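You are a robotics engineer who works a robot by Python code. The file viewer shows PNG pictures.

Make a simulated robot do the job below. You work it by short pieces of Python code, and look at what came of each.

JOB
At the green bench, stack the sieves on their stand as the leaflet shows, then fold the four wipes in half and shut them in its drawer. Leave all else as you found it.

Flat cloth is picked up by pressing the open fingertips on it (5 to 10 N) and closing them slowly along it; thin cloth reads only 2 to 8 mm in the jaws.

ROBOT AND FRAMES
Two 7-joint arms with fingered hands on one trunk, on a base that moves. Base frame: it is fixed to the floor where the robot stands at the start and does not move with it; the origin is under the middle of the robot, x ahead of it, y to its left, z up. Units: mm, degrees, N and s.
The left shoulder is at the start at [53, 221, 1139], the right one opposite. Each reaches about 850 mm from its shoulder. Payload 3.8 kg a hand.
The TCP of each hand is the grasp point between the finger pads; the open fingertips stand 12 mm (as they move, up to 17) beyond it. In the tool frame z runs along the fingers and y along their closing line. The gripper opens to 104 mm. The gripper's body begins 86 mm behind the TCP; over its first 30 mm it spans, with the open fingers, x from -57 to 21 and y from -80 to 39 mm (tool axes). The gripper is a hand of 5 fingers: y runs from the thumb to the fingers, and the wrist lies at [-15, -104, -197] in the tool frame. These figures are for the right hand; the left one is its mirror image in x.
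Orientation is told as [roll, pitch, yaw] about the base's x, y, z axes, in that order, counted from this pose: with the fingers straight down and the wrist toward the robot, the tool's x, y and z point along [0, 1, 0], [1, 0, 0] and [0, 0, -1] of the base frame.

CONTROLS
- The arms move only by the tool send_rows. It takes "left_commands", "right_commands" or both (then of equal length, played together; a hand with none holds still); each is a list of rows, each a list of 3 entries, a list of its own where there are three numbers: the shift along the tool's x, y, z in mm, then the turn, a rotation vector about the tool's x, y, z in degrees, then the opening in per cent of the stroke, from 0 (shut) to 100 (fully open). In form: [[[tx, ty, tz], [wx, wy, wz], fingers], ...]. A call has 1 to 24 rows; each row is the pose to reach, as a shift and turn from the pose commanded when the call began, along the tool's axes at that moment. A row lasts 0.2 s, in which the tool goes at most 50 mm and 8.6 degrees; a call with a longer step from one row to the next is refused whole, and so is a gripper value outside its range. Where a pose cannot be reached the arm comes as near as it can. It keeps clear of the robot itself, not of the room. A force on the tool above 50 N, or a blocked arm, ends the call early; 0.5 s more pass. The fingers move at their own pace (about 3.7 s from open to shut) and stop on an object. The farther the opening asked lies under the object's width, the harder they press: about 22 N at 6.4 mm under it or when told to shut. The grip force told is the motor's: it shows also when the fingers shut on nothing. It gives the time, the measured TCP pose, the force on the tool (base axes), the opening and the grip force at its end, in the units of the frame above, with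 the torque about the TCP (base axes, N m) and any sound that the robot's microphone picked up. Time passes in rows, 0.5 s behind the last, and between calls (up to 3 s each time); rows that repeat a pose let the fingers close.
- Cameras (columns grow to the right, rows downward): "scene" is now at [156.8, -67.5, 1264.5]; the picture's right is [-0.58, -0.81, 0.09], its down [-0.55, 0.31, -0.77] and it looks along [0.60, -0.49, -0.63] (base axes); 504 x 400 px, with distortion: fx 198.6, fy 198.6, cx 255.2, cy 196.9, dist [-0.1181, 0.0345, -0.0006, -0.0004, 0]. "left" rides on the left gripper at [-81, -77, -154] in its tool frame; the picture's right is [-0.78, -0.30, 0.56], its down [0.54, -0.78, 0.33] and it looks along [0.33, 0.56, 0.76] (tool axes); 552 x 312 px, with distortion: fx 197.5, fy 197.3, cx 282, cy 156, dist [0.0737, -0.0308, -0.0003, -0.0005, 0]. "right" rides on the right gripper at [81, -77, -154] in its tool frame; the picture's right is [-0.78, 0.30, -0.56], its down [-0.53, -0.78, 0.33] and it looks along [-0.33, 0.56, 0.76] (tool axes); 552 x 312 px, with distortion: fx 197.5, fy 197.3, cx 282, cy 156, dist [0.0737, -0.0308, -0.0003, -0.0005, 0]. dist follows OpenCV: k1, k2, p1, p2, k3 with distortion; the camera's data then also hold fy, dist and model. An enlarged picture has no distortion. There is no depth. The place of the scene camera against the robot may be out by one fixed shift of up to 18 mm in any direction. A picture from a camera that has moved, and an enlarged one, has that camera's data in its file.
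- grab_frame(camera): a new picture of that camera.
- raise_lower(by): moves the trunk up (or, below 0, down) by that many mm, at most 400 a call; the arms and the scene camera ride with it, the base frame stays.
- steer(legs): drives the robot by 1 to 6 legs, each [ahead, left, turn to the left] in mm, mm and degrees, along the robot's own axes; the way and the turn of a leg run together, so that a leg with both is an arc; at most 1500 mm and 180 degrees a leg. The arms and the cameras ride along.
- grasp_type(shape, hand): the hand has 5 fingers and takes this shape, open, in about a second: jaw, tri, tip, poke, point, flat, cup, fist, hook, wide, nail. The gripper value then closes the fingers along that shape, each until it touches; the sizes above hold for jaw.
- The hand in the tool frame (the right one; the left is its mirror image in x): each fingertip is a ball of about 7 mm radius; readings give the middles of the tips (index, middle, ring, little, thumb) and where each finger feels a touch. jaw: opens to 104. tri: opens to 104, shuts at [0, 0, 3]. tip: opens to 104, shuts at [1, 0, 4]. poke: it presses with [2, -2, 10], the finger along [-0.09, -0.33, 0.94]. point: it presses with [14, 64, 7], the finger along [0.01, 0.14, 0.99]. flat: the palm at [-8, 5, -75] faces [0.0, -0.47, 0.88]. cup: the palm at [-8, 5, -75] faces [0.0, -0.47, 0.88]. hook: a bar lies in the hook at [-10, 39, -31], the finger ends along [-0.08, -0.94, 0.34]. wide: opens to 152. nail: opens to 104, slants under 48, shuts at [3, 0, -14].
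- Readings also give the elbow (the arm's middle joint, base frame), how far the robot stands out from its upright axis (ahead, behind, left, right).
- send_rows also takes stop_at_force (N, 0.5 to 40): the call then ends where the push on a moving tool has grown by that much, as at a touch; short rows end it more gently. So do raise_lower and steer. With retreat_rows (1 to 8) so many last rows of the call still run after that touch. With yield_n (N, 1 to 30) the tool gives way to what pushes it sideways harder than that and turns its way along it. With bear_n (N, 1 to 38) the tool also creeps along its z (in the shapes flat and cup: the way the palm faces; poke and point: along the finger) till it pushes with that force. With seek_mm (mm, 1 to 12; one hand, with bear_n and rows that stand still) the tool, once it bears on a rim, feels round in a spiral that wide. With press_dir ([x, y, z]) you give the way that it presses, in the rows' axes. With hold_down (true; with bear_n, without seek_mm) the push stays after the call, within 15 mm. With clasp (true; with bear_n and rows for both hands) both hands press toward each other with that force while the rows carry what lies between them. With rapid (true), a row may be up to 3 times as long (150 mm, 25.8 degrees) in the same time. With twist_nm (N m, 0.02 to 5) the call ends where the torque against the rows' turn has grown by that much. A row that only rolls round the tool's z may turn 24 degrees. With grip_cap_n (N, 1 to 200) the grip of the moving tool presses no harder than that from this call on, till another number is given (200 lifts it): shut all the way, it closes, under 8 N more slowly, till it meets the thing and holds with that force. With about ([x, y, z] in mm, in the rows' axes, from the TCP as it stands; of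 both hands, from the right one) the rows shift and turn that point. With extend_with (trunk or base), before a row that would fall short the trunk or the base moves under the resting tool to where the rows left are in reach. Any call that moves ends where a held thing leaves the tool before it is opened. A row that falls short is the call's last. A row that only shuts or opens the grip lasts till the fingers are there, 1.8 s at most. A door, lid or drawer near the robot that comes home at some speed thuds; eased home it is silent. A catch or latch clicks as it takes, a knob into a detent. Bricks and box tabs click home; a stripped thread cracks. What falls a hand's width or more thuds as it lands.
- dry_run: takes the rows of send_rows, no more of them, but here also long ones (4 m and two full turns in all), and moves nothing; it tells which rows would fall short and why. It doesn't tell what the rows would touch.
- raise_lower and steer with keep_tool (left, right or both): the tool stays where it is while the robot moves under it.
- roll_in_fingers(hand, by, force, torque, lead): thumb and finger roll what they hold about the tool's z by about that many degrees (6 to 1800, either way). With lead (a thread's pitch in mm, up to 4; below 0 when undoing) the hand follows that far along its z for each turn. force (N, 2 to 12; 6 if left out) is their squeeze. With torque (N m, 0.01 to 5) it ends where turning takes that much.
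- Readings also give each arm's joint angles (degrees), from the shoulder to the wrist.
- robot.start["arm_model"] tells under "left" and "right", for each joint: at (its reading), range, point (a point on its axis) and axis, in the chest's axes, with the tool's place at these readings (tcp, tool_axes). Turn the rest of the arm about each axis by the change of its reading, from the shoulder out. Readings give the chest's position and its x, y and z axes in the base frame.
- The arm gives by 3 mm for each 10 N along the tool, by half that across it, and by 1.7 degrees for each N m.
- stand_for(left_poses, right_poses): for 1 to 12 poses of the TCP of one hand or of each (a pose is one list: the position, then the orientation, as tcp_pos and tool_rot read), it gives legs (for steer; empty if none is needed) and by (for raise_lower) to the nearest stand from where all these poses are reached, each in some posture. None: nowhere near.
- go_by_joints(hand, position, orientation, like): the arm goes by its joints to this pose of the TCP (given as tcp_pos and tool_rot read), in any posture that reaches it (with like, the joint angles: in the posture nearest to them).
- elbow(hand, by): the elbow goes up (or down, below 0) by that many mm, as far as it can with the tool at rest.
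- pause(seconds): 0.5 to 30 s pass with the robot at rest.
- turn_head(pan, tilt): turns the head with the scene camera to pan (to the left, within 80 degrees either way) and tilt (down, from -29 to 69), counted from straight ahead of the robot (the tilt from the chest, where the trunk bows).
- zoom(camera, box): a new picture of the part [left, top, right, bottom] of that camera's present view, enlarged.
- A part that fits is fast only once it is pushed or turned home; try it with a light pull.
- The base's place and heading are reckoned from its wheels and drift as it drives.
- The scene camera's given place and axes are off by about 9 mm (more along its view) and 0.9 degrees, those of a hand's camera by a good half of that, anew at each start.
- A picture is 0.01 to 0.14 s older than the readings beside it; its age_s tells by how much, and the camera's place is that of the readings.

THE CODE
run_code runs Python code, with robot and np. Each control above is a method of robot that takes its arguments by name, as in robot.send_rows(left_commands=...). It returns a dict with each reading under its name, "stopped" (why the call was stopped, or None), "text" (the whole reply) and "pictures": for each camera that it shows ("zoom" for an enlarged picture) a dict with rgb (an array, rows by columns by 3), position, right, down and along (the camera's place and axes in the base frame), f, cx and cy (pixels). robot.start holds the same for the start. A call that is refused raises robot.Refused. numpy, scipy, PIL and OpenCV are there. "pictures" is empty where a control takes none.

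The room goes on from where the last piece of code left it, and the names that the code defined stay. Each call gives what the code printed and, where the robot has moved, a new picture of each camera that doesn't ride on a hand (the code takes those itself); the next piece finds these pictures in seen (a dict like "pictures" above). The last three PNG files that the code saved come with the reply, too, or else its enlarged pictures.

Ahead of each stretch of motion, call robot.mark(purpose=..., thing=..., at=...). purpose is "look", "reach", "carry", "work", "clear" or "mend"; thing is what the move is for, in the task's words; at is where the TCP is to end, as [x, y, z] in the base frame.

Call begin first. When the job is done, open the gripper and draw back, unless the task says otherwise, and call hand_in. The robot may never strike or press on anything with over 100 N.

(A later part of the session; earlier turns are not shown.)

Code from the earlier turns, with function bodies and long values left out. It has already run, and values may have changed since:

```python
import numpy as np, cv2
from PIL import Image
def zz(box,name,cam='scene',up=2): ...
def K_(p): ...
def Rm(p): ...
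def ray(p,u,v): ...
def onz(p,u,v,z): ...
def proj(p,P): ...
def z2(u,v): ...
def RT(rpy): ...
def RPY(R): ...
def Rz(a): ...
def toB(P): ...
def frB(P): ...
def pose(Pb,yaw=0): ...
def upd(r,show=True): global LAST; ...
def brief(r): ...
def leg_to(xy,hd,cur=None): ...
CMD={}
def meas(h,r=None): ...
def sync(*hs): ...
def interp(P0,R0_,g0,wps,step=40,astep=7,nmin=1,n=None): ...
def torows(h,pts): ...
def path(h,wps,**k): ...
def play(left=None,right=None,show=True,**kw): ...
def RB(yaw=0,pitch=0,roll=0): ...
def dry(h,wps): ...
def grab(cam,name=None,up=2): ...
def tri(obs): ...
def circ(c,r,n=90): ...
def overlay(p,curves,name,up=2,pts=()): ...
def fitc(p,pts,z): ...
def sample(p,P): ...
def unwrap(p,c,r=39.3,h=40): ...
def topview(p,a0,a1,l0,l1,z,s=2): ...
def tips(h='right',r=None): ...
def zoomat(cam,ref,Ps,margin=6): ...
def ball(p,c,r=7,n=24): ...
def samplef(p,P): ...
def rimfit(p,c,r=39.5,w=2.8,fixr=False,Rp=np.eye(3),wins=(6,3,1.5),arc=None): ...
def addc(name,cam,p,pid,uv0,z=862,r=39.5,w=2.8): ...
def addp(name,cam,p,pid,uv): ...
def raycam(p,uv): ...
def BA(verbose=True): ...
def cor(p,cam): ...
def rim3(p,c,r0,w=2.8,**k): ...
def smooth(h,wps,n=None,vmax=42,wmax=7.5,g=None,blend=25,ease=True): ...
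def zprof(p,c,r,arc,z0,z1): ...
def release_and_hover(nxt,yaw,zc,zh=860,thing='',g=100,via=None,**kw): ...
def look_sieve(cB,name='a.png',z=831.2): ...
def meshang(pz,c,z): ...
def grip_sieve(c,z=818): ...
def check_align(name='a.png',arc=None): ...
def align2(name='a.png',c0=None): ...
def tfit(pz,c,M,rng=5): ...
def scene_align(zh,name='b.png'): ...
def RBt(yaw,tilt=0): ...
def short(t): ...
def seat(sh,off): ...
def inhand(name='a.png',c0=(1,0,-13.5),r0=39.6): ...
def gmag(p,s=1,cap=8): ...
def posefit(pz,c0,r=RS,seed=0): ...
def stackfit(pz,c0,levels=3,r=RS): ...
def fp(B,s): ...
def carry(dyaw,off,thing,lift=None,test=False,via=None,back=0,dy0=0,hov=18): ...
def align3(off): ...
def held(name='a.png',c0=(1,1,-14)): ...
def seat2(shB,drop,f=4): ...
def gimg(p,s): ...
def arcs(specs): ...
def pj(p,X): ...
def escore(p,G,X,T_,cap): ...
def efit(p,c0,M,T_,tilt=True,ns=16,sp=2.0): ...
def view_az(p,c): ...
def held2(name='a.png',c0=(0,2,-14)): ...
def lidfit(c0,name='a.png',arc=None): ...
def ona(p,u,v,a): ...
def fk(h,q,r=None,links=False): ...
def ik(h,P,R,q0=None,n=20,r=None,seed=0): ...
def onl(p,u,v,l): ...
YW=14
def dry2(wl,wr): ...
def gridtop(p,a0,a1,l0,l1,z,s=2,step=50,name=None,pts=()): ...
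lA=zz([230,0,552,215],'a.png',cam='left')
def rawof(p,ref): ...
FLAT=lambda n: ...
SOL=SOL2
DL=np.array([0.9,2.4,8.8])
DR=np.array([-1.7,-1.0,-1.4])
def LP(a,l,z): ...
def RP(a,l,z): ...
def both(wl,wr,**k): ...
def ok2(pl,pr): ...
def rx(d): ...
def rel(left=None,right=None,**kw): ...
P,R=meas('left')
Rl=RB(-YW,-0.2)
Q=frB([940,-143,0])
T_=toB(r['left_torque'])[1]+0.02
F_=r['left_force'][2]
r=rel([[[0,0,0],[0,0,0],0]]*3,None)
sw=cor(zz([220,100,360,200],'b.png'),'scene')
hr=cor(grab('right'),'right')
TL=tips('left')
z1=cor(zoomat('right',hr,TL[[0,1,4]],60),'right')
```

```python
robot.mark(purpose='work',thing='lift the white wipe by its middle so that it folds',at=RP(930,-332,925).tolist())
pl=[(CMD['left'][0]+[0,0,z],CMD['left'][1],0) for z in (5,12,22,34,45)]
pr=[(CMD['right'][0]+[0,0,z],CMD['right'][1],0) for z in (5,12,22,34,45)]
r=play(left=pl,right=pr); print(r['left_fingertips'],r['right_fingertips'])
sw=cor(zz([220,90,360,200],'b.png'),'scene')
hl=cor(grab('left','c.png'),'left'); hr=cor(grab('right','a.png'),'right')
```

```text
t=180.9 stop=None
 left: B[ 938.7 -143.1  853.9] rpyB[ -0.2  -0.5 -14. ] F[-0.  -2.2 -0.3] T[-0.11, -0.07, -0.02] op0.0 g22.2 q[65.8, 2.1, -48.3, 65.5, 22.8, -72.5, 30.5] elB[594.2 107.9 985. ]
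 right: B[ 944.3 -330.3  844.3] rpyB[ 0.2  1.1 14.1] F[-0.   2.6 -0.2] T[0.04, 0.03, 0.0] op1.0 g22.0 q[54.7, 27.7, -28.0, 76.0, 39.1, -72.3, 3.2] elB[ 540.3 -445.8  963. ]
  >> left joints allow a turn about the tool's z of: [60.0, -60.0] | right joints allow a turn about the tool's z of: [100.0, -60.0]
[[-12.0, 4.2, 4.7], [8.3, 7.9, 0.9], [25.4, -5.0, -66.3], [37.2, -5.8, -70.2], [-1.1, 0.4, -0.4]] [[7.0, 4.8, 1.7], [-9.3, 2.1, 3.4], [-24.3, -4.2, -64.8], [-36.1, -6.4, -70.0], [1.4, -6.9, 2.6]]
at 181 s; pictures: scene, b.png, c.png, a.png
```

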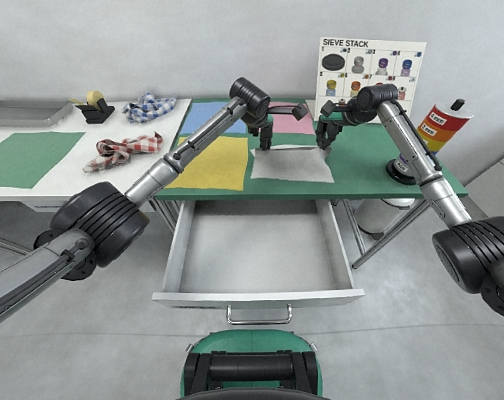

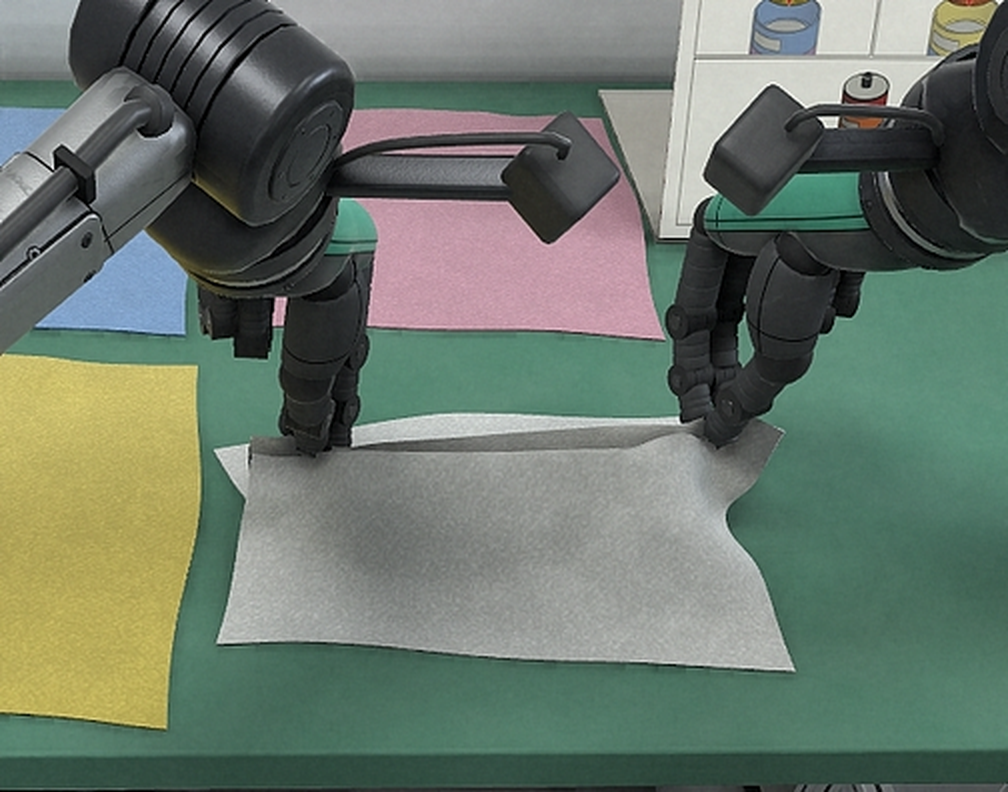

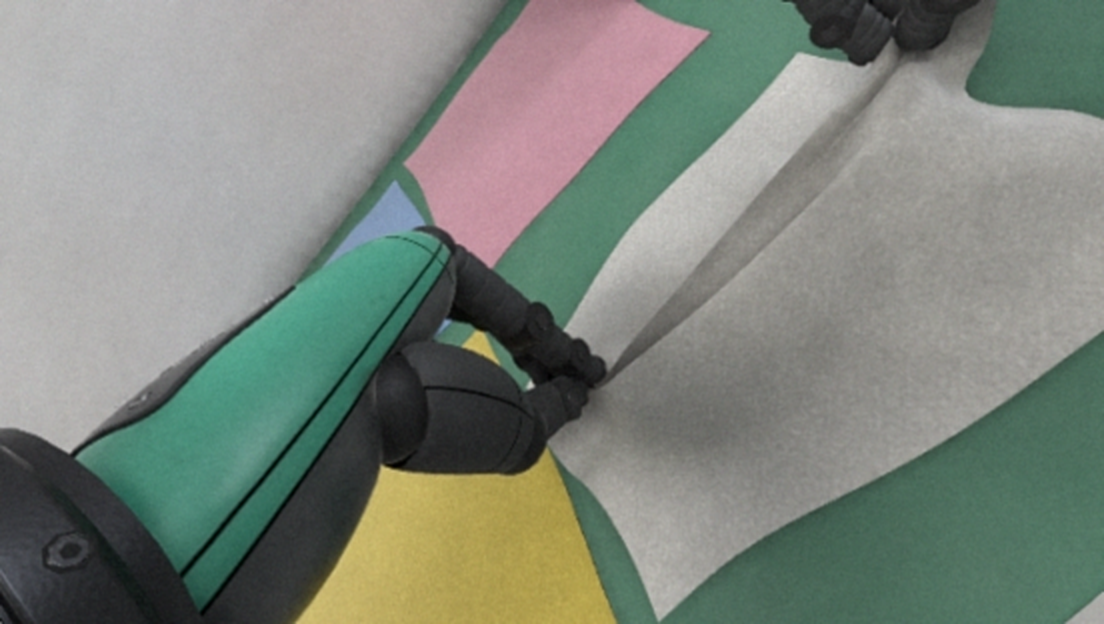

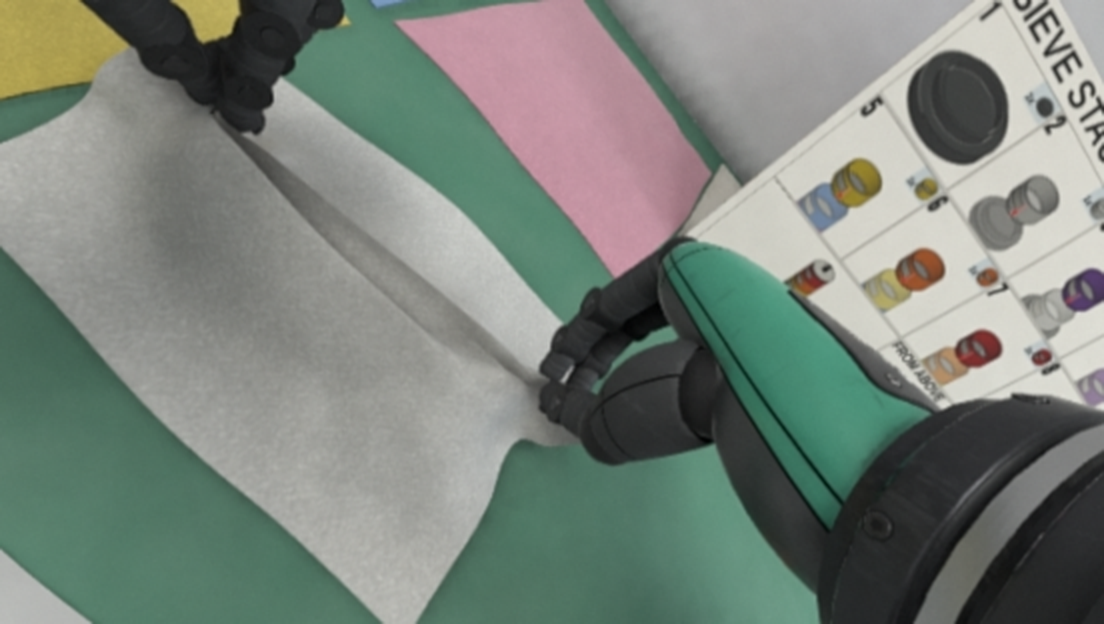

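```python
robot.mark(purpose='mend',thing='spread the double pleat in the white wipe',at=frB([940,-143,814]).tolist())
PL,RL=CMD['left']; PR,RR=CMD['right']
zl=meas('left')[0][2]-816; zr=meas('right')[0][2]-805
S_=(0.25,0.55,0.8,0.95,1)
r=play(left=[(PL-[0,0,zl*s],RL,0) for s in S_],right=[(PR-[0,0,zr*s],RR,0) for s in S_])
r=rel([[[0,0,0],[0,0,0],0]]*3,None,bear_n=5)
r=rel([[[0,0,0],[0,0,0],100]]*3,None)
print(r['left_fingertips'])
sw=cor(zz([220,100,360,200],'b.png'),'scene')
gridtop(sw,780,1110,-400,-70,793,2.5,name='c.png',pts=[toB(SOL[n])[:2] for n in ('wFL6','wFR6','wBR6','wBL6')])
hr=cor(grab('right','a.png'),'right')
```

```text
t=182.2 stop=None
 left: B[ 939.8 -143.3  818.5] rpyB[ -0.2  -0.7 -14. ] F[ 0.8 -2.6  3.3] T[-0.07, -0.0, 0.0] op0.0 g21.9 q[63.4, 1.6, -49.1, 62.6, 21.3, -67.9, 30.6] elB[586.9 104.5 973.9]
 right: B[ 944.5 -330.4  806.1] rpyB[ 0.2  1.1 14.1] F[0.1 3.4 0.3] T[0.04, 0.03, 0.0] op1.0 g22.1 q[52.1, 26.9, -28.6, 73.2, 38.3, -67.5, 2.1] elB[ 533.7 -441.9  951.8]
  >> left joints allow a turn about the tool's z of: [60.0, -60.0] | right joints allow a turn about the tool's z of: [100.0, -50.0]
t=183.1 stop=None
 left: B[ 939.6 -144.5  817.5] rpyB[ -0.2  -0.8 -14.1] F[ 0.7 -2.1  5. ] T[-0.08, -0.02, -0.02] op0.0 g21.8 touch None
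t=185.6 stop=None
 left: B[ 939.8 -144.6  818. ] rpyB[ -0.2  -0.7 -14.1] F[-0.2  0.6  0. ] T[-0.08, -0.03, -0.04] op101.8 g0.0 touch None
[[-9.4, 59.0, 3.0], [8.5, 58.7, 3.6], [24.4, -7.2, -56.0], [36.2, -8.0, -62.0], [0.1, -60.3, 1.0]]
at 186 s; pictures: scene, b.png, c.png, a.png
```

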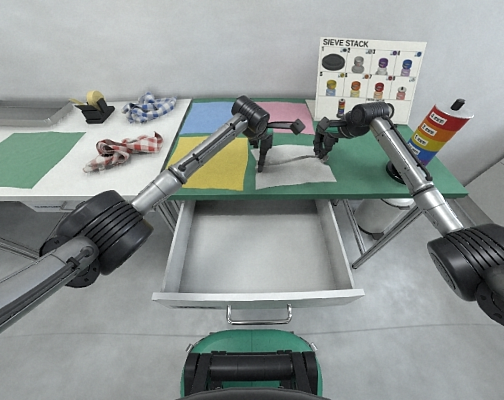

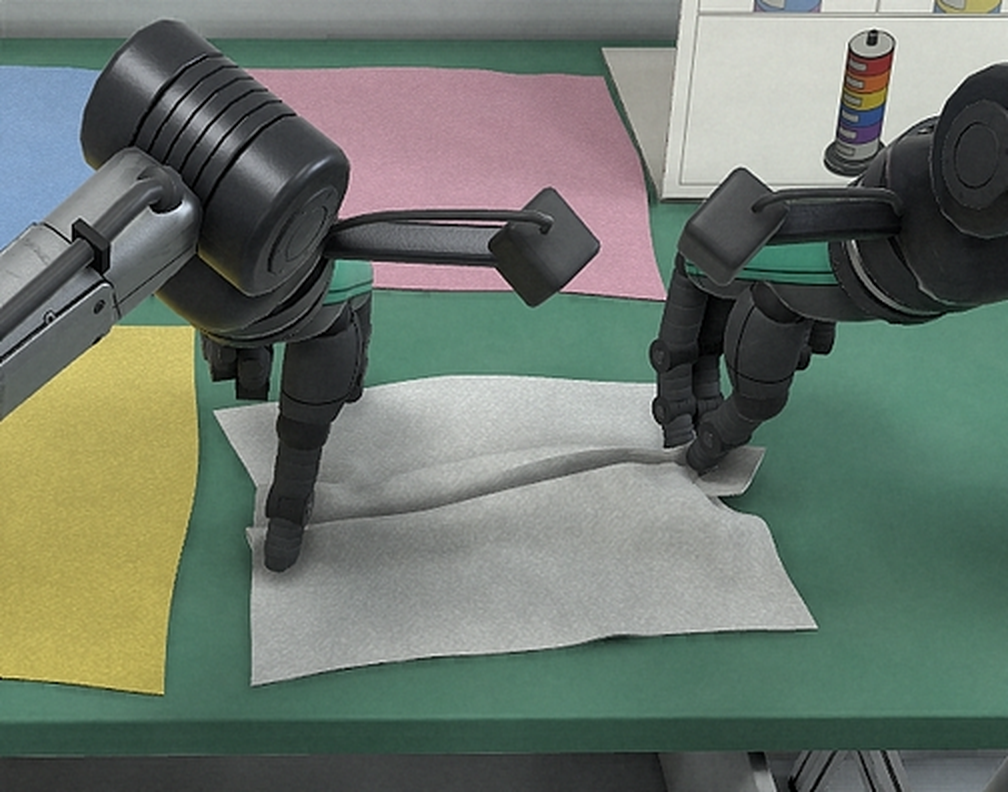

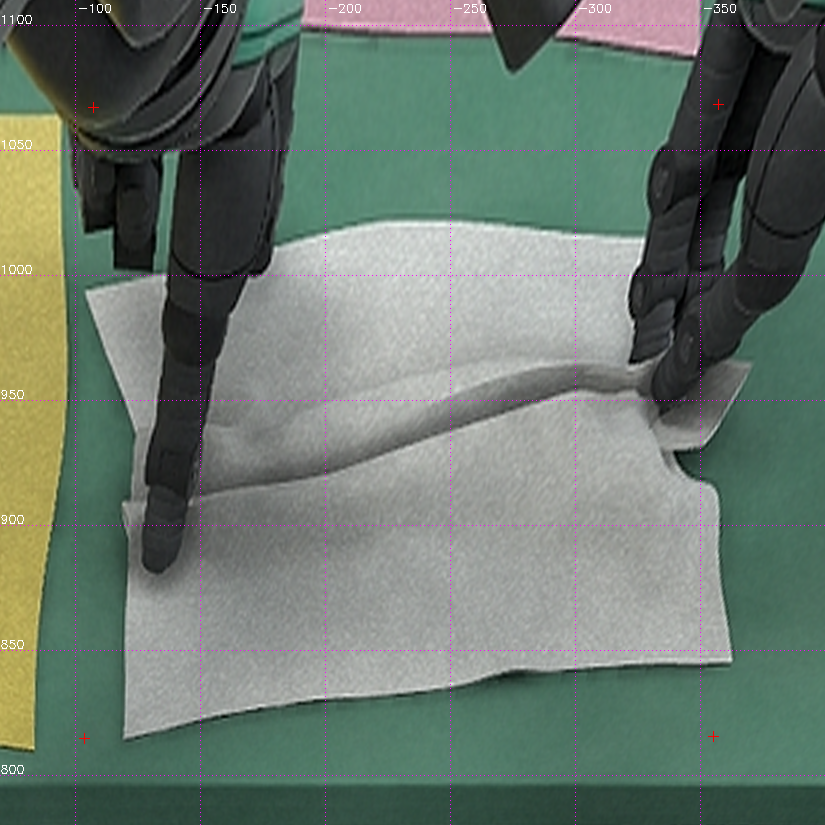

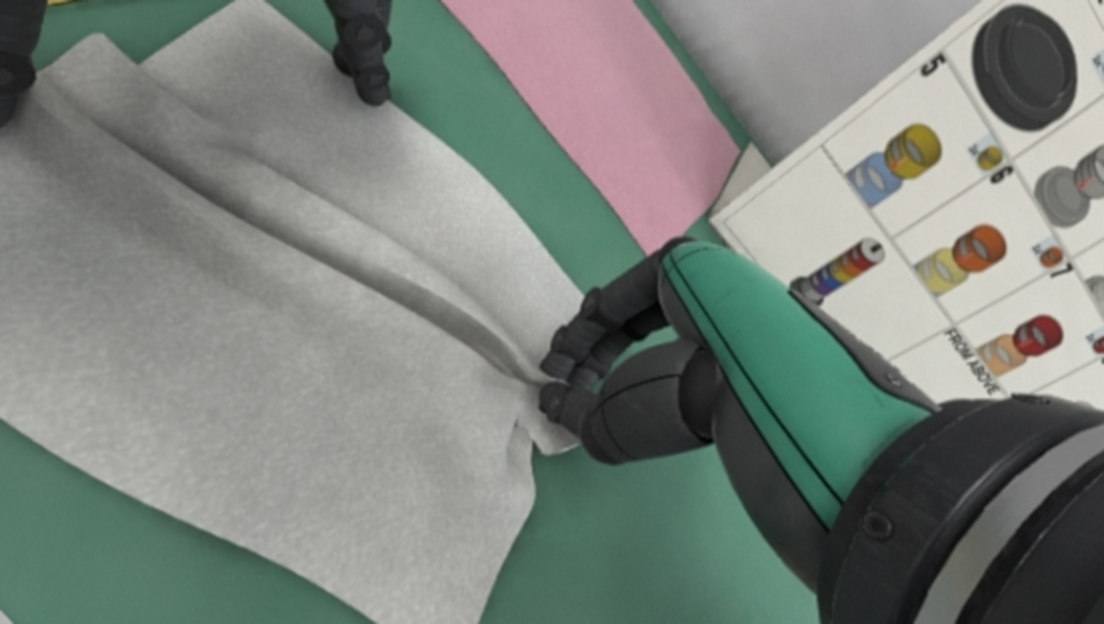

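```python
def atTip(Pt,R,loc): return np.array(Pt)-R@np.array(loc,float)
FT=np.array([0,59,3.5])
Rs=RB(-8,6)
print('thumb above fingers',(Rs@np.array([0,-60,2]))[2]-(Rs@FT)[2])
A0=atTip(LP(984,-152,800),Rs,FT)
robot.mark(purpose='mend',thing='stroke the white wipe flat',at=(A0+frB([68,0,0])).tolist())
r=play(left=smooth('left',[(CMD['left'][0]+[0,0,9],None,100),(A0+[0,0,7],Rs,100),(A0+[0,0,2],Rs,100)],n=4,blend=2))
R=CMD['left'][1]
rows=[[[0,0,0],[0,0,0],100]]*3+[[(R.T@frB([d,0,0])).tolist(),[0,0,0],100] for d in (4,10,18,27,36,45,54,61,66,68)]
r=rel(rows,None,bear_n=4,press_dir=(R.T@np.array([0,0,-1.])).tolist())
sw=cor(zz([220,100,360,200],'b.png'),'scene')
gridtop(sw,780,1110,-400,-70,793,2.5,name='c.png',pts=[toB(SOL[n])[:2] for n in ('wFL6','wFR6','wBR6','wBL6')])
hr=cor(grab('right','a.png'),'right')
```

```text
thumb above fingers 13.930669971903173
t=186.9 stop=None
 left: B[ 926.6 -140.9  820.6] rpyB[-0.1  5.7 -7.7] F[-0.3  0.1  5.4] T[-0.12, -0.33, -0.07] op101.8 g0.0 q[65.4, -1.1, -48.1, 59.3, 21.0, -75.6, 35.0] elB[591.2  91.3 984. ]
  >> left joints allow a turn about the tool's z of: [60.0, -50.0]
t=189.8 stop=None
 left: B[ 987.2 -139.7  820.3] rpyB[ 0.4  5.6 -7.8] F[-1.9  0.4  4.5] T[-0.1, -0.28, -0.04] op99.0 g0.1 touch None
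at 190 s; pictures: scene, b.png, c.png, a.png
```

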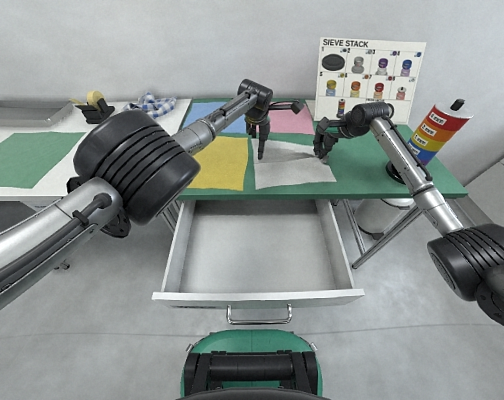

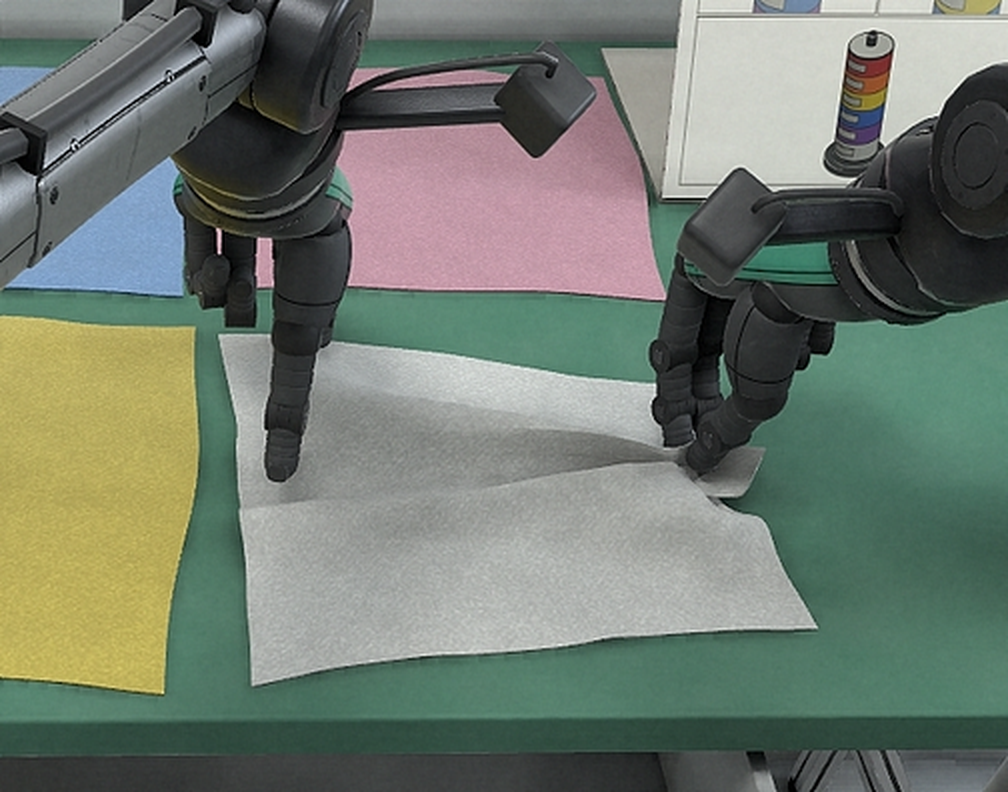

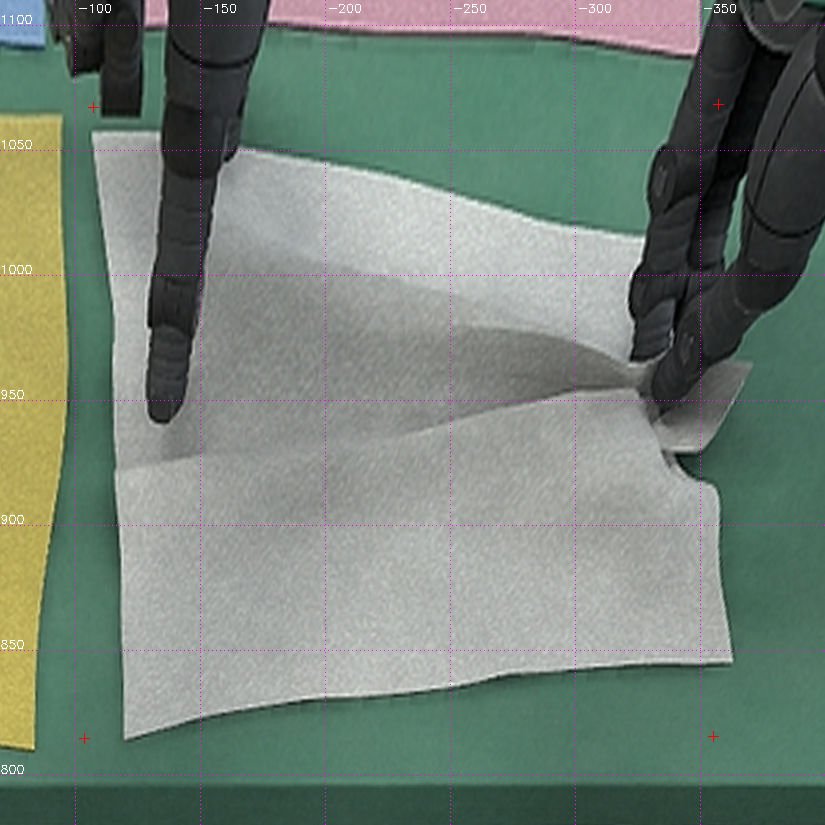

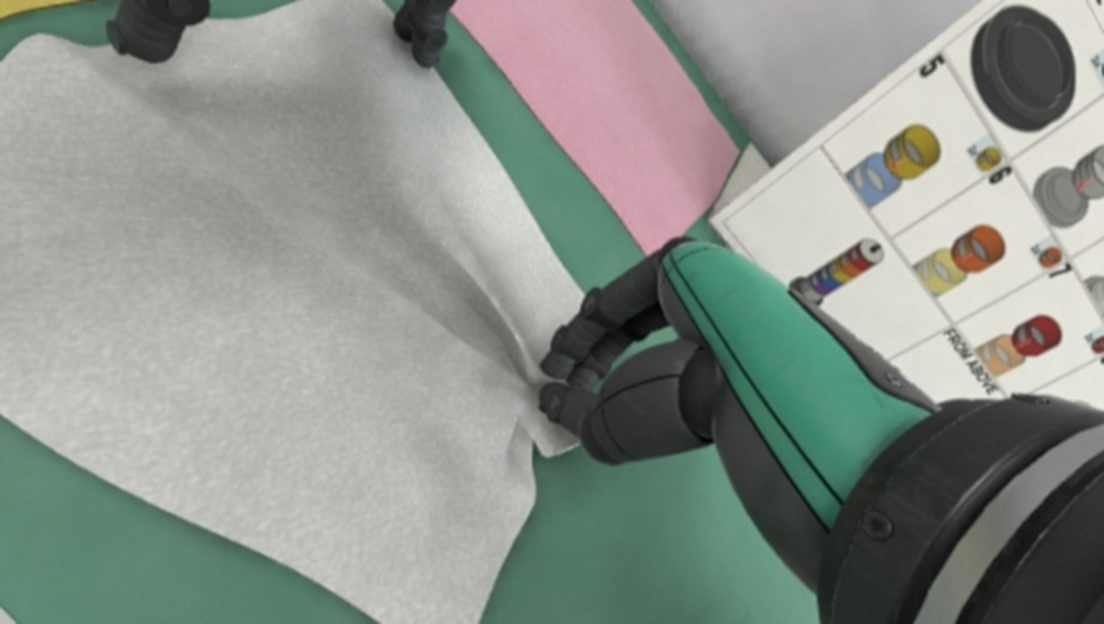

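```python
Rl=RB(-YW,-0.5); Q=LP(941,-145,0)
robot.mark(purpose='work',thing='pinch up the white wipe along its middle',at=LP(922,-140,804).tolist())
P=meas('left')[0]
pts=smooth('left',[(P+[0,0,22],None,80),(np.r_[Q[:2],838],Rl,66),(np.r_[Q[:2],818],Rl,66)],n=7,blend=6)
r=play(left=pts)
r=rel([[[0,0,0],[0,0,0],66]]*4,None,bear_n=6)
T_=toB(r['left_torque'])[1]+0.02; F_=r['left_force'][2]; print('centre of push (mm, + = fingers)',-T_/F_*1000, r['left_fingertips'],r['left_joint angles'])
hr=cor(grab('right'),'right'); TL=tips('left')
z1=cor(zoomat('right',hr,TL[[0,1,4]],30),'right'); overlay(z1,[],'a.png')
```

```text
t=192.3 stop=None
 left: B[ 942.3 -142.2  817.5] rpyB[ -0.3   0.  -14.1] F[-0.3  0.4 -0.1] T[-0.06, -0.05, -0.02] op68.2 g0.1 q[68.8, 4.6, -58.3, 61.0, 29.5, -65.6, 34.8] elB[599.7 117.1 994. ]
  >> left joints allow a turn about the tool's z of: [60.0, -50.0]
t=193.3 stop=None
 left: B[ 942.8 -142.7  814.5] rpyB[ -0.2  -0.4 -14.1] F[0.2 1.1 6.9] T[-0.06, -0.14, 0.0] op68.2 g0.0 touch None
centre of push (mm, + = fingers) 16.787833063384046 [[-9.2, 41.1, 3.7], [8.9, 40.3, 3.4], [25.3, -6.8, -55.6], [36.2, -8.0, -62.0], [0.6, -42.2, 3.2]] [68.5, 4.5, -58.4, 60.7, 29.0, -64.8, 34.9]
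at 193 s; pictures: scene, a.png
```

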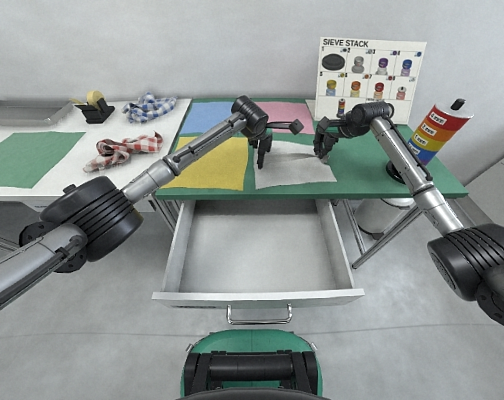

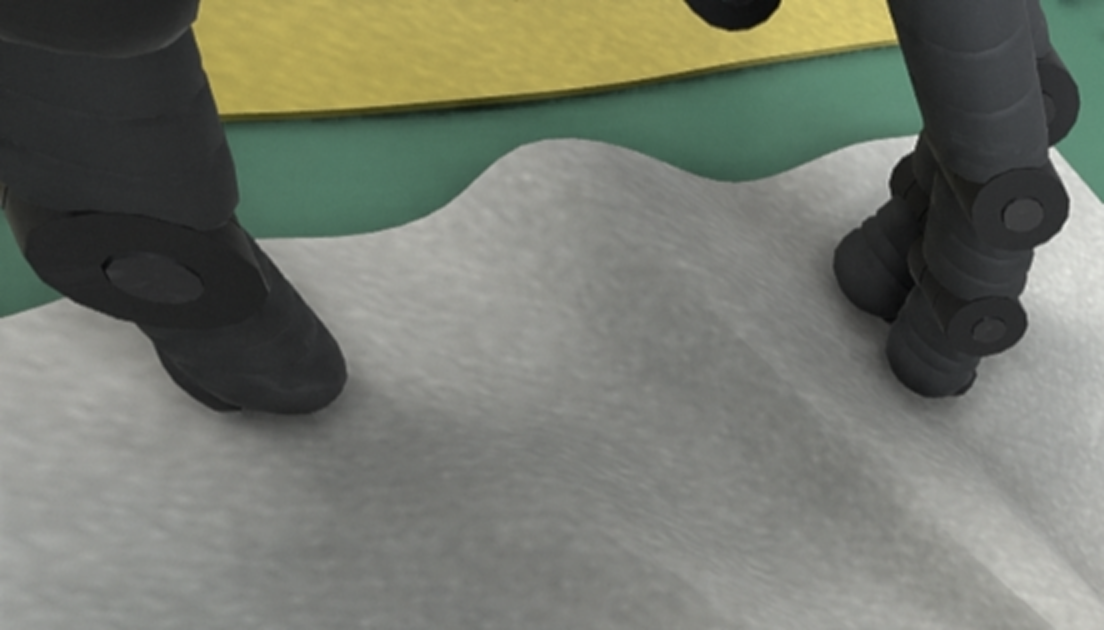

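```python
G=[62,58,54,50,46,42,38,34,30]
r=rel([[[0,-(66-g)*0.52,0],[0,0,0],g] for g in G],None)
print(r['left_fingertips'])
hr=cor(grab('right'),'right'); TL=tips('left')
z1=cor(zoomat('right',hr,TL[[0,1,4]],45),'right'); overlay(z1,[],'a.png')
sw=cor(zz([220,100,360,200],'b.png'),'scene')
```

```text
t=195.6 stop=None
 left: B[ 925.1 -138.3  813.3] rpyB[ -0.4  -0.4 -14.1] F[ 2.7 -0.7  4.6] T[-0.16, -0.06, -0.03] op23.4 g8.2 touch None
[[-7.8, 15.1, 1.5], [9.1, 15.0, 0.8], [24.9, -7.1, -60.9], [36.2, -8.4, -66.5], [-3.0, -0.1, -3.8]]
at 196 s; pictures: scene, a.png, b.png
```

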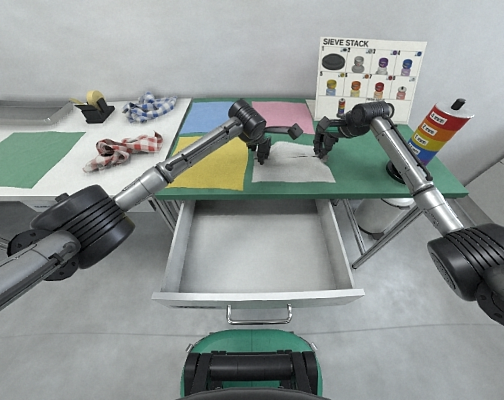

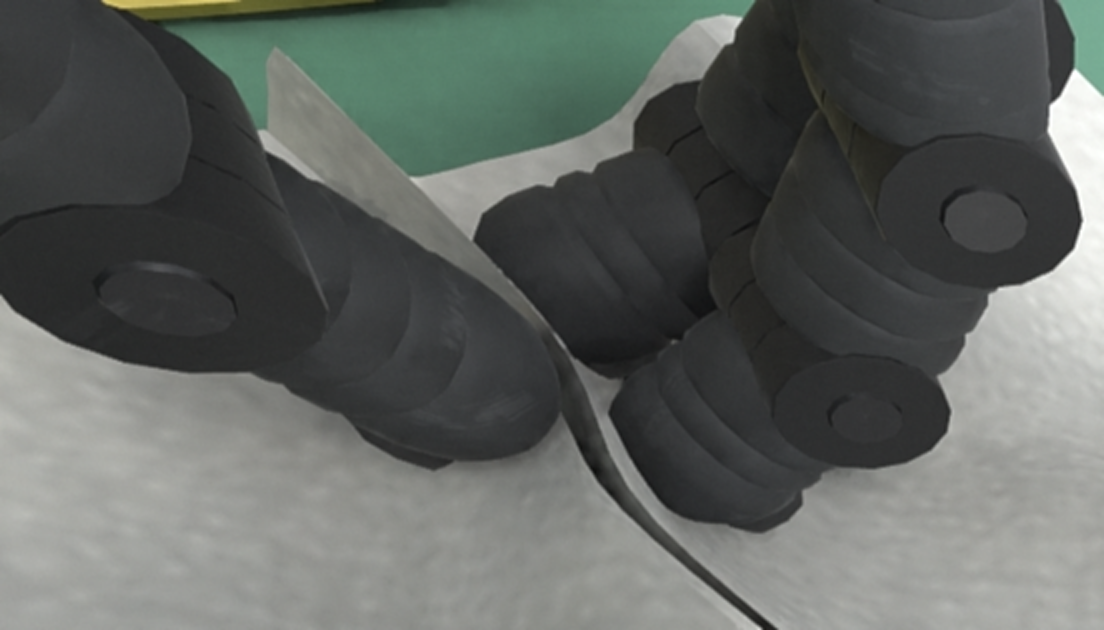

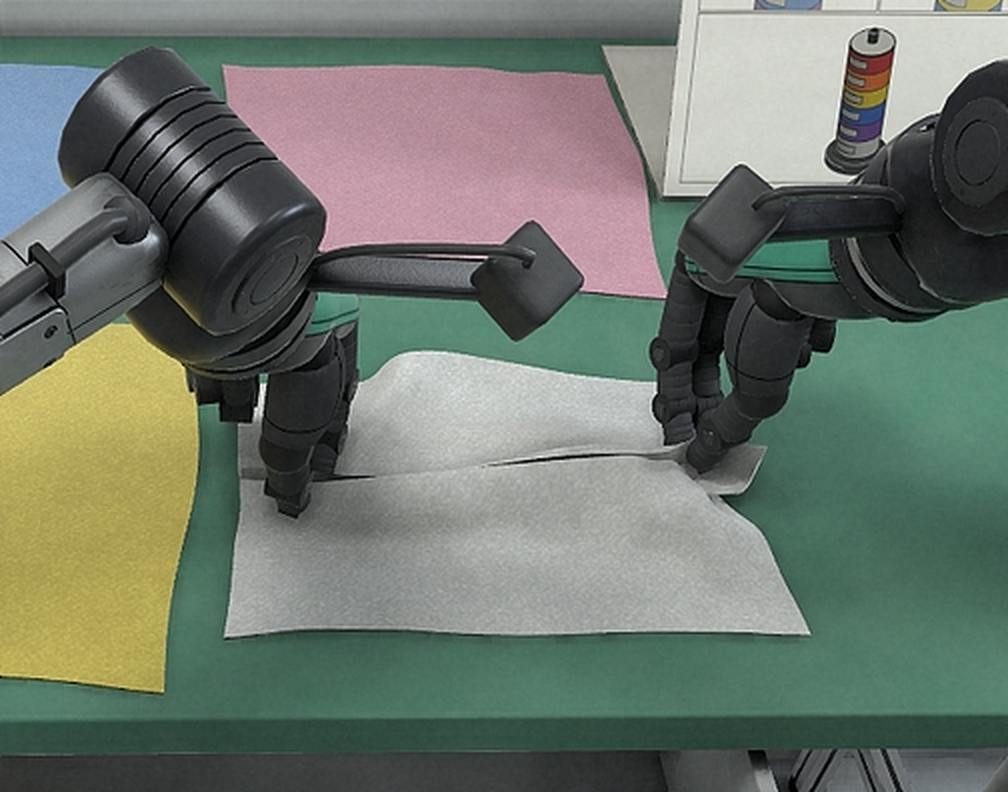

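```python
r=rel([[[0,0,0],[0,0,0],0]]*2,None)
print(r['left_fingertips'])
robot.mark(purpose='work',thing='lift the white wipe by its middle so that it folds',at=RP(900,-329,935).tolist())
pl,pr=both([(CMD['left'][0]+frB([0,0,25]),RB(-YW),0),(LP(895,-139,935),None)],[(CMD['right'][0]+frB([-5,0,25]),RB(YW),0),(RP(898,-329,935),None)],vmax=20,blend=10)
if ok2(pl,pr): r=play(left=pl,right=pr)
print(r['left_fingertips'],r['right_fingertips'])
sw=cor(zz([220,70,360,200],'b.png'),'scene')
hl=cor(grab('left','c.png'),'left'); hr=cor(grab('right','a.png'),'right')
```

```text
t=197.0 stop=None
 left: B[ 924.3 -138.2  814.2] rpyB[ -0.4  -0.3 -14.1] F[ 1.2 -0.1  5.5] T[-0.13, -0.02, -0.05] op12.2 g21.9 touch None
[[-7.6, 13.2, 3.0], [8.5, 10.4, 1.5], [25.6, -4.2, -65.0], [37.6, -6.4, -69.8], [-2.8, -1.5, -1.0]]
t=199.2 stop=None
 left: B[ 896.3 -136.8  940.8] rpyB[  0.1   0.1 -14.1] F[-0.2 -0.4 -0.2] T[-0.08, -0.04, -0.03] op5.9 g21.8 q[73.6, 9.8, -53.5, 81.4, 33.3, -85.6, 38.3] elB[ 610.4  145.1 1019. ]
 right: B[ 897.2 -329.3  932.7] rpyB[ 0.   0.  13.9] F[-0.2  1.2 -0.2] T[-0.03, -0.03, -0.04] op1.0 g21.9 q[54.3, 33.3, -23.7, 93.9, 42.1, -85.7, 9.8] elB[ 529.2 -472.8  972.1]
  >> left joints allow a turn about the tool's z of: [90.0, -80.0] | right joints allow a turn about the tool's z of: [70.0, -90.0]
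[[-8.9, 10.8, 4.3], [10.5, 7.5, 2.5], [25.1, -3.7, -65.7], [37.2, -5.7, -71.3], [-3.1, -1.9, 0.7]] [[7.4, 5.9, 3.4], [-9.3, 2.1, 3.4], [-24.3, -4.2, -64.8], [-36.1, -6.4, -70.0], [1.4, -6.9, 2.6]]
at 200 s; pictures: scene, b.png, c.png, a.png
```

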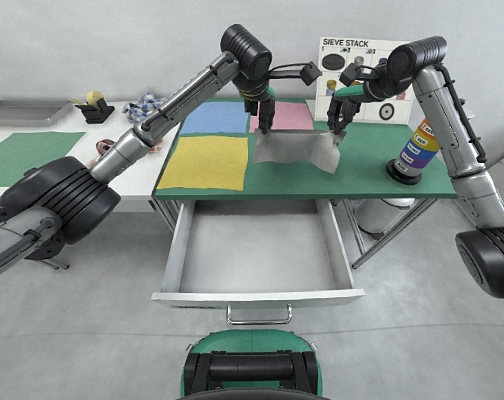

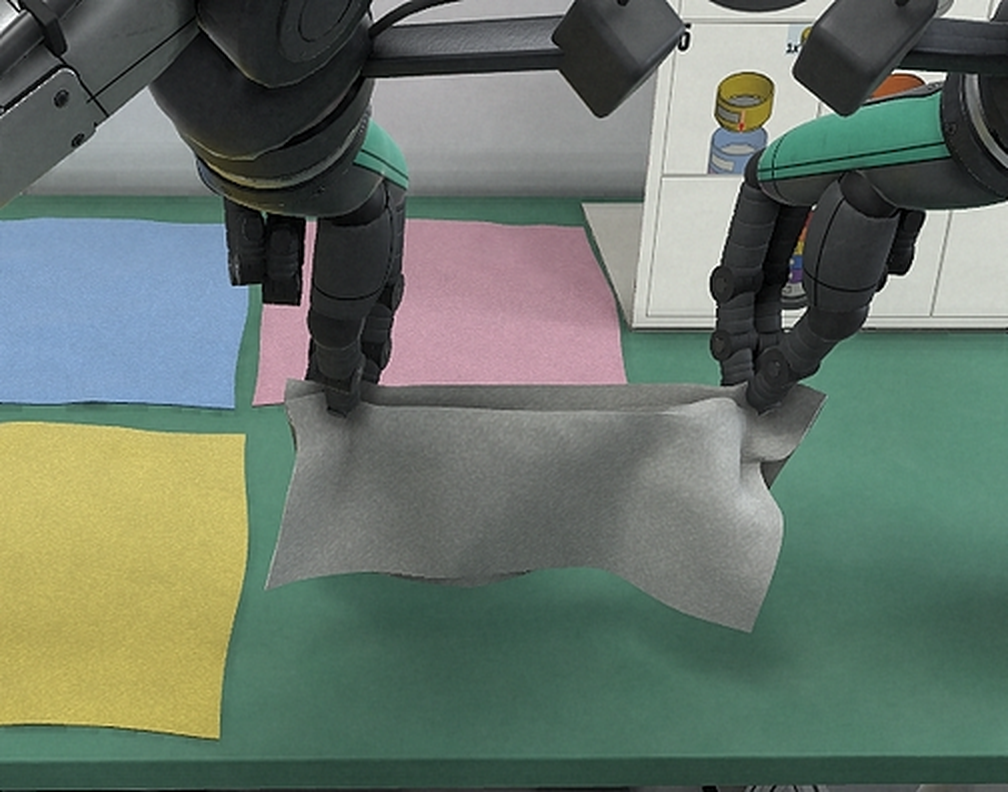

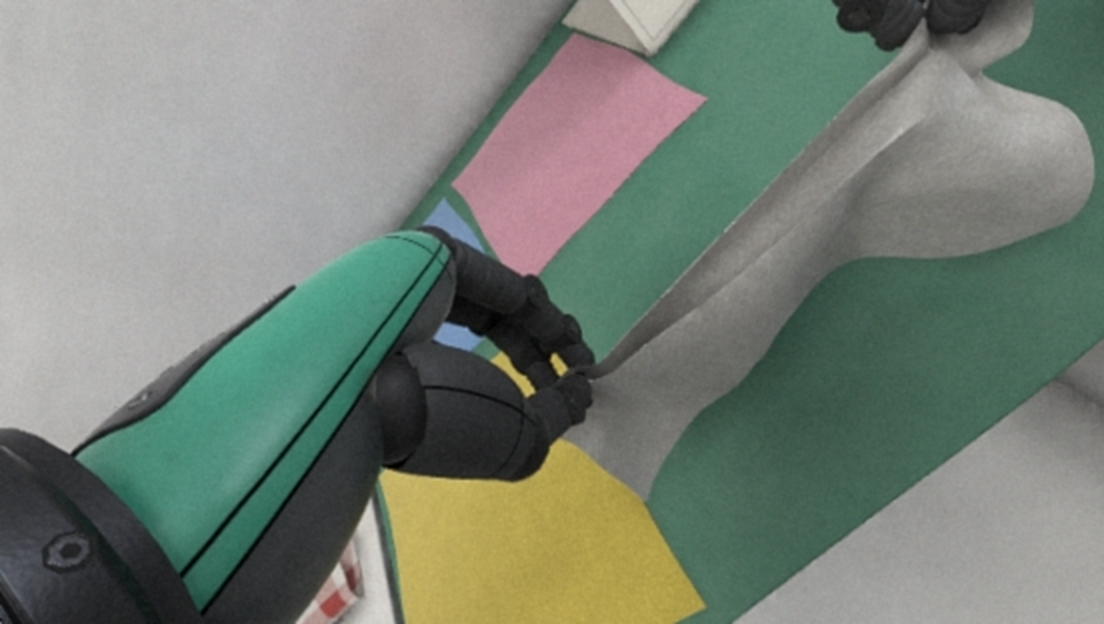

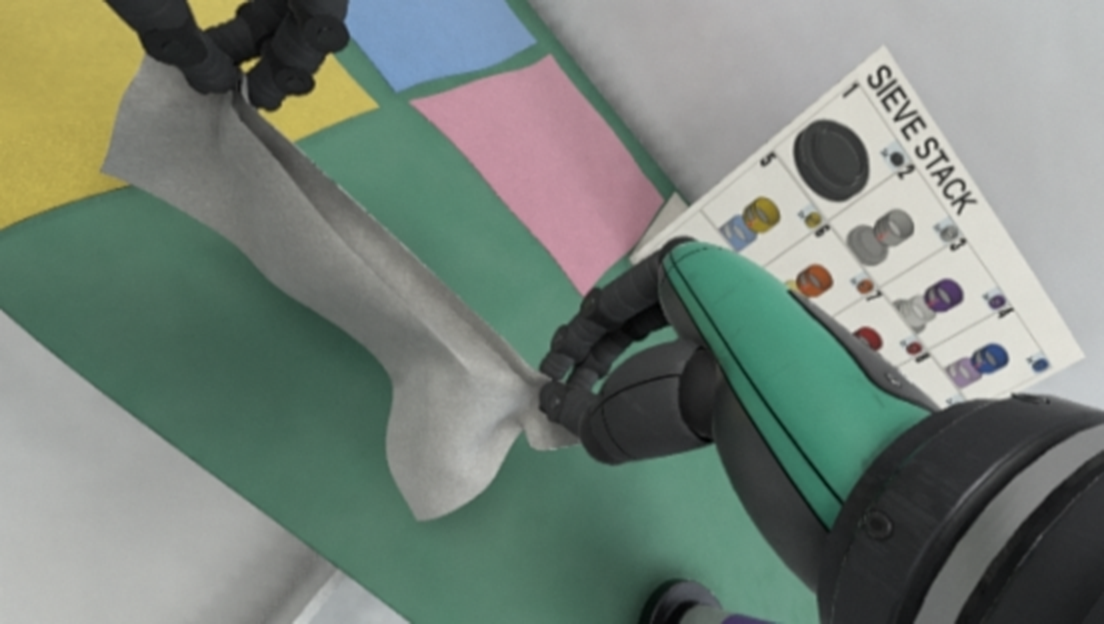

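```python
def shift(p,D): q=dict(p); q['position']=np.array(p['position'])-frB(D); return q
hls=shift(hl,DL); hrs=shift(hr,DR)
for n,obs in {'frontL':[(sw,z2(266,588)),(hrs,z2(102,170))],'frontR':[(sw,z2(752,632)),(hrs,z2(419,520))],'topL':[(sw,z2(287,380)),(hrs,z2(146,56))]}.items():
    X,e=tri(obs); print(n,toB(X),e)
for uv in [(400,574),(470,580),(480,586),(580,568),(660,602)]: print(uv,ona(sw,*z2(*uv),885),ona(sw,*z2(*uv),905))
print('front ridge',ona(sw,*z2(520,410),885),'far ridge',ona(sw,*z2(520,385),898))
zb=cor(zz([245,120,350,180],'b.png'),'scene')
```

```text
frontL [ 862.4 -107.5  843.8] [0.4, 0.4]
frontR [ 831.4 -336.2  843.8] [1.0, 1.0]
topL [ 884.9 -122.5  933.1] [10.0, 10.0]
(400, 574) [ 885.  -175.3  833.1] [ 905.  -178.4  815.6]
(470, 580) [ 885.  -211.6  829. ] [ 905.  -216.4  811.2]
(480, 586) [ 885.  -217.3  824.9] [ 905.  -222.4  807. ]
(580, 568) [ 885.  -266.5  836.8] [ 905.  -273.8  819.4]
(660, 602) [ 885.  -313.7  813.4] [ 905.  -323.2  795. ]
front ridge [ 885.  -220.1  928.1] far ridge [ 898.  -221.3  932.3]
at 201 s; pictures: b.png
```

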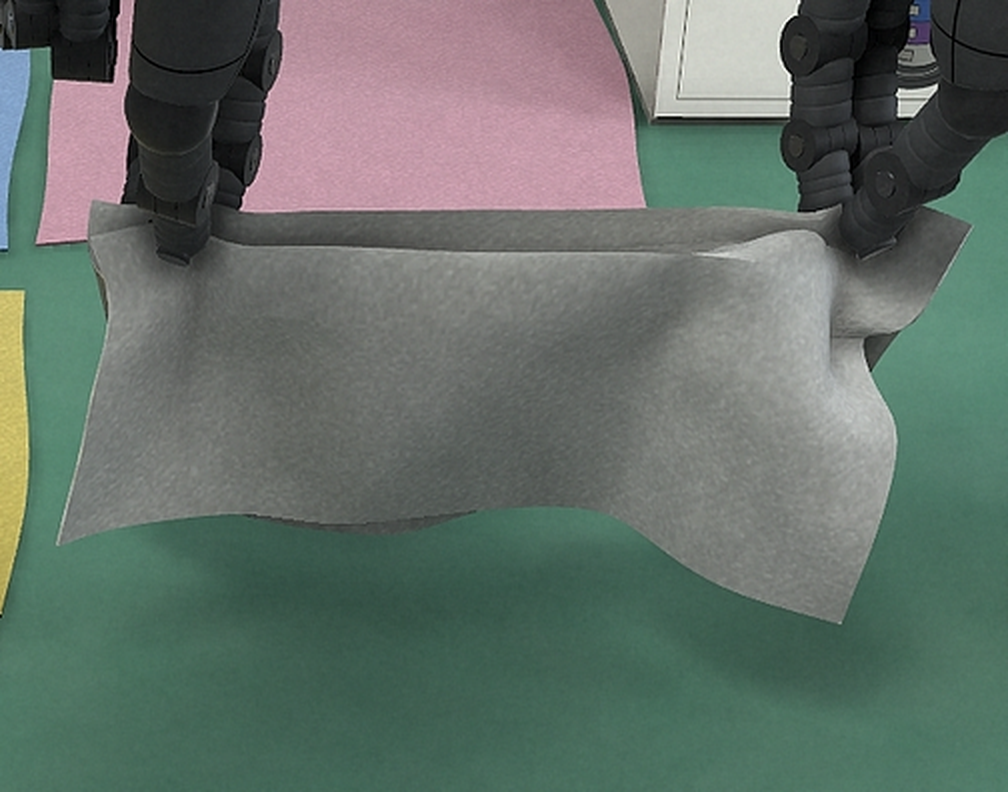

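```python
def planeof(p,uv1,uv2):
    n=np.cross(ray(p,*z2(*uv1)),ray(p,*z2(*uv2))); n/=np.linalg.norm(n); return toB(n),toB(n)@toB(p['position'])
def line2(A,B,a):
    M=np.array([A[0],B[0],[1,0,0]]); return np.linalg.solve(M,[A[1],B[1],a])
sd=cor(zz([150,190,375,330],'a.png'),'scene')
lAc=shift(cor(lA,'left'),DL); overlay(lAc,[],'b.png')
```

```text
at 201 s; pictures: a.png, b.png
```

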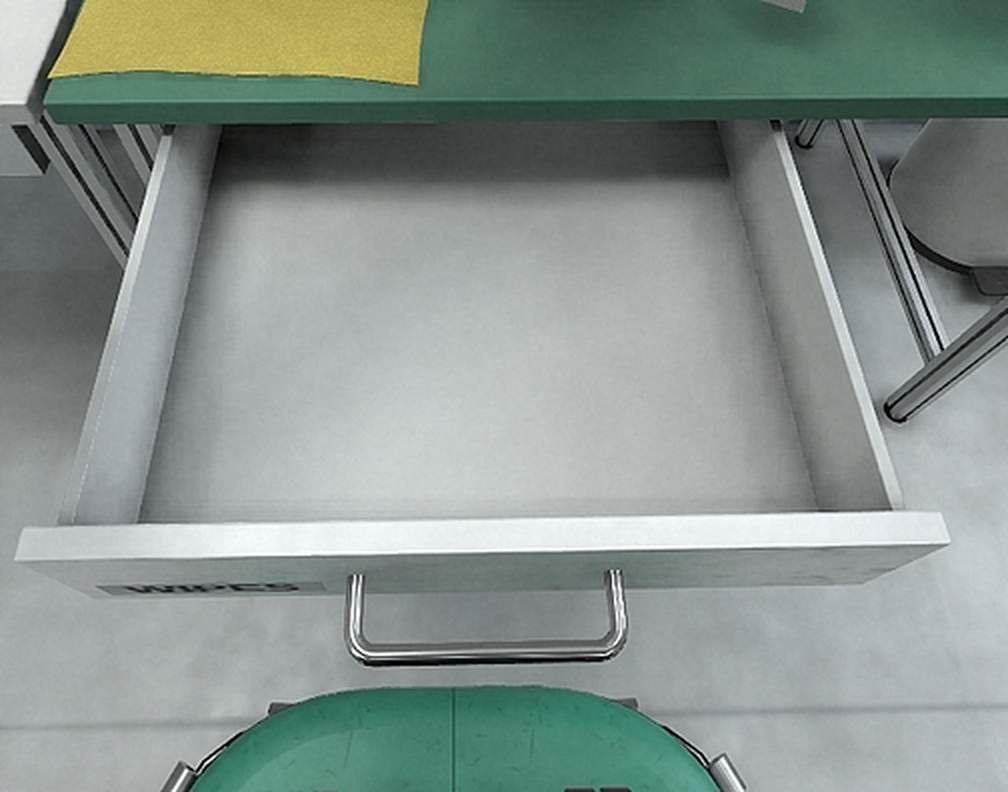

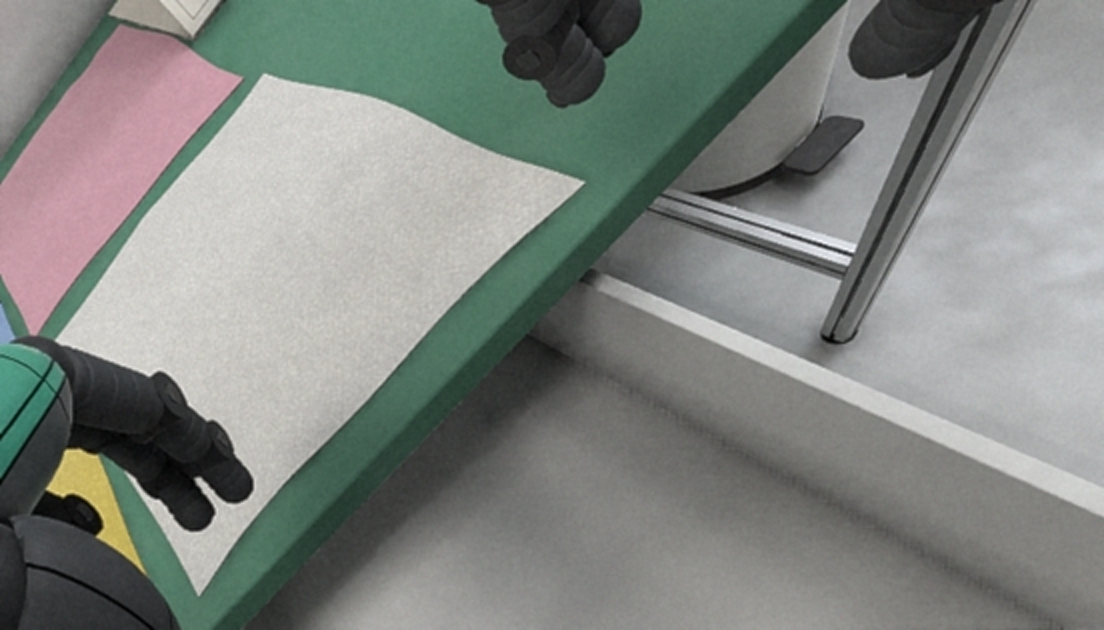

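```python
import inspect
S=grab('scene','s.png')
Image.fromarray(cv2.resize(sd['rgb'],None,fx=2,fy=2)).save('sd.png')
Image.fromarray(cv2.resize(lAc['rgb'],None,fx=2,fy=2)).save('lA.png')
print(toB(sd['position']),toB(lAc['position']))
```

```text
[ 450.3 -107.  1214.9] [ 668.6 -211.6 1023.6]
at 201 s; pictures: s.png, sd.png, lA.png
```

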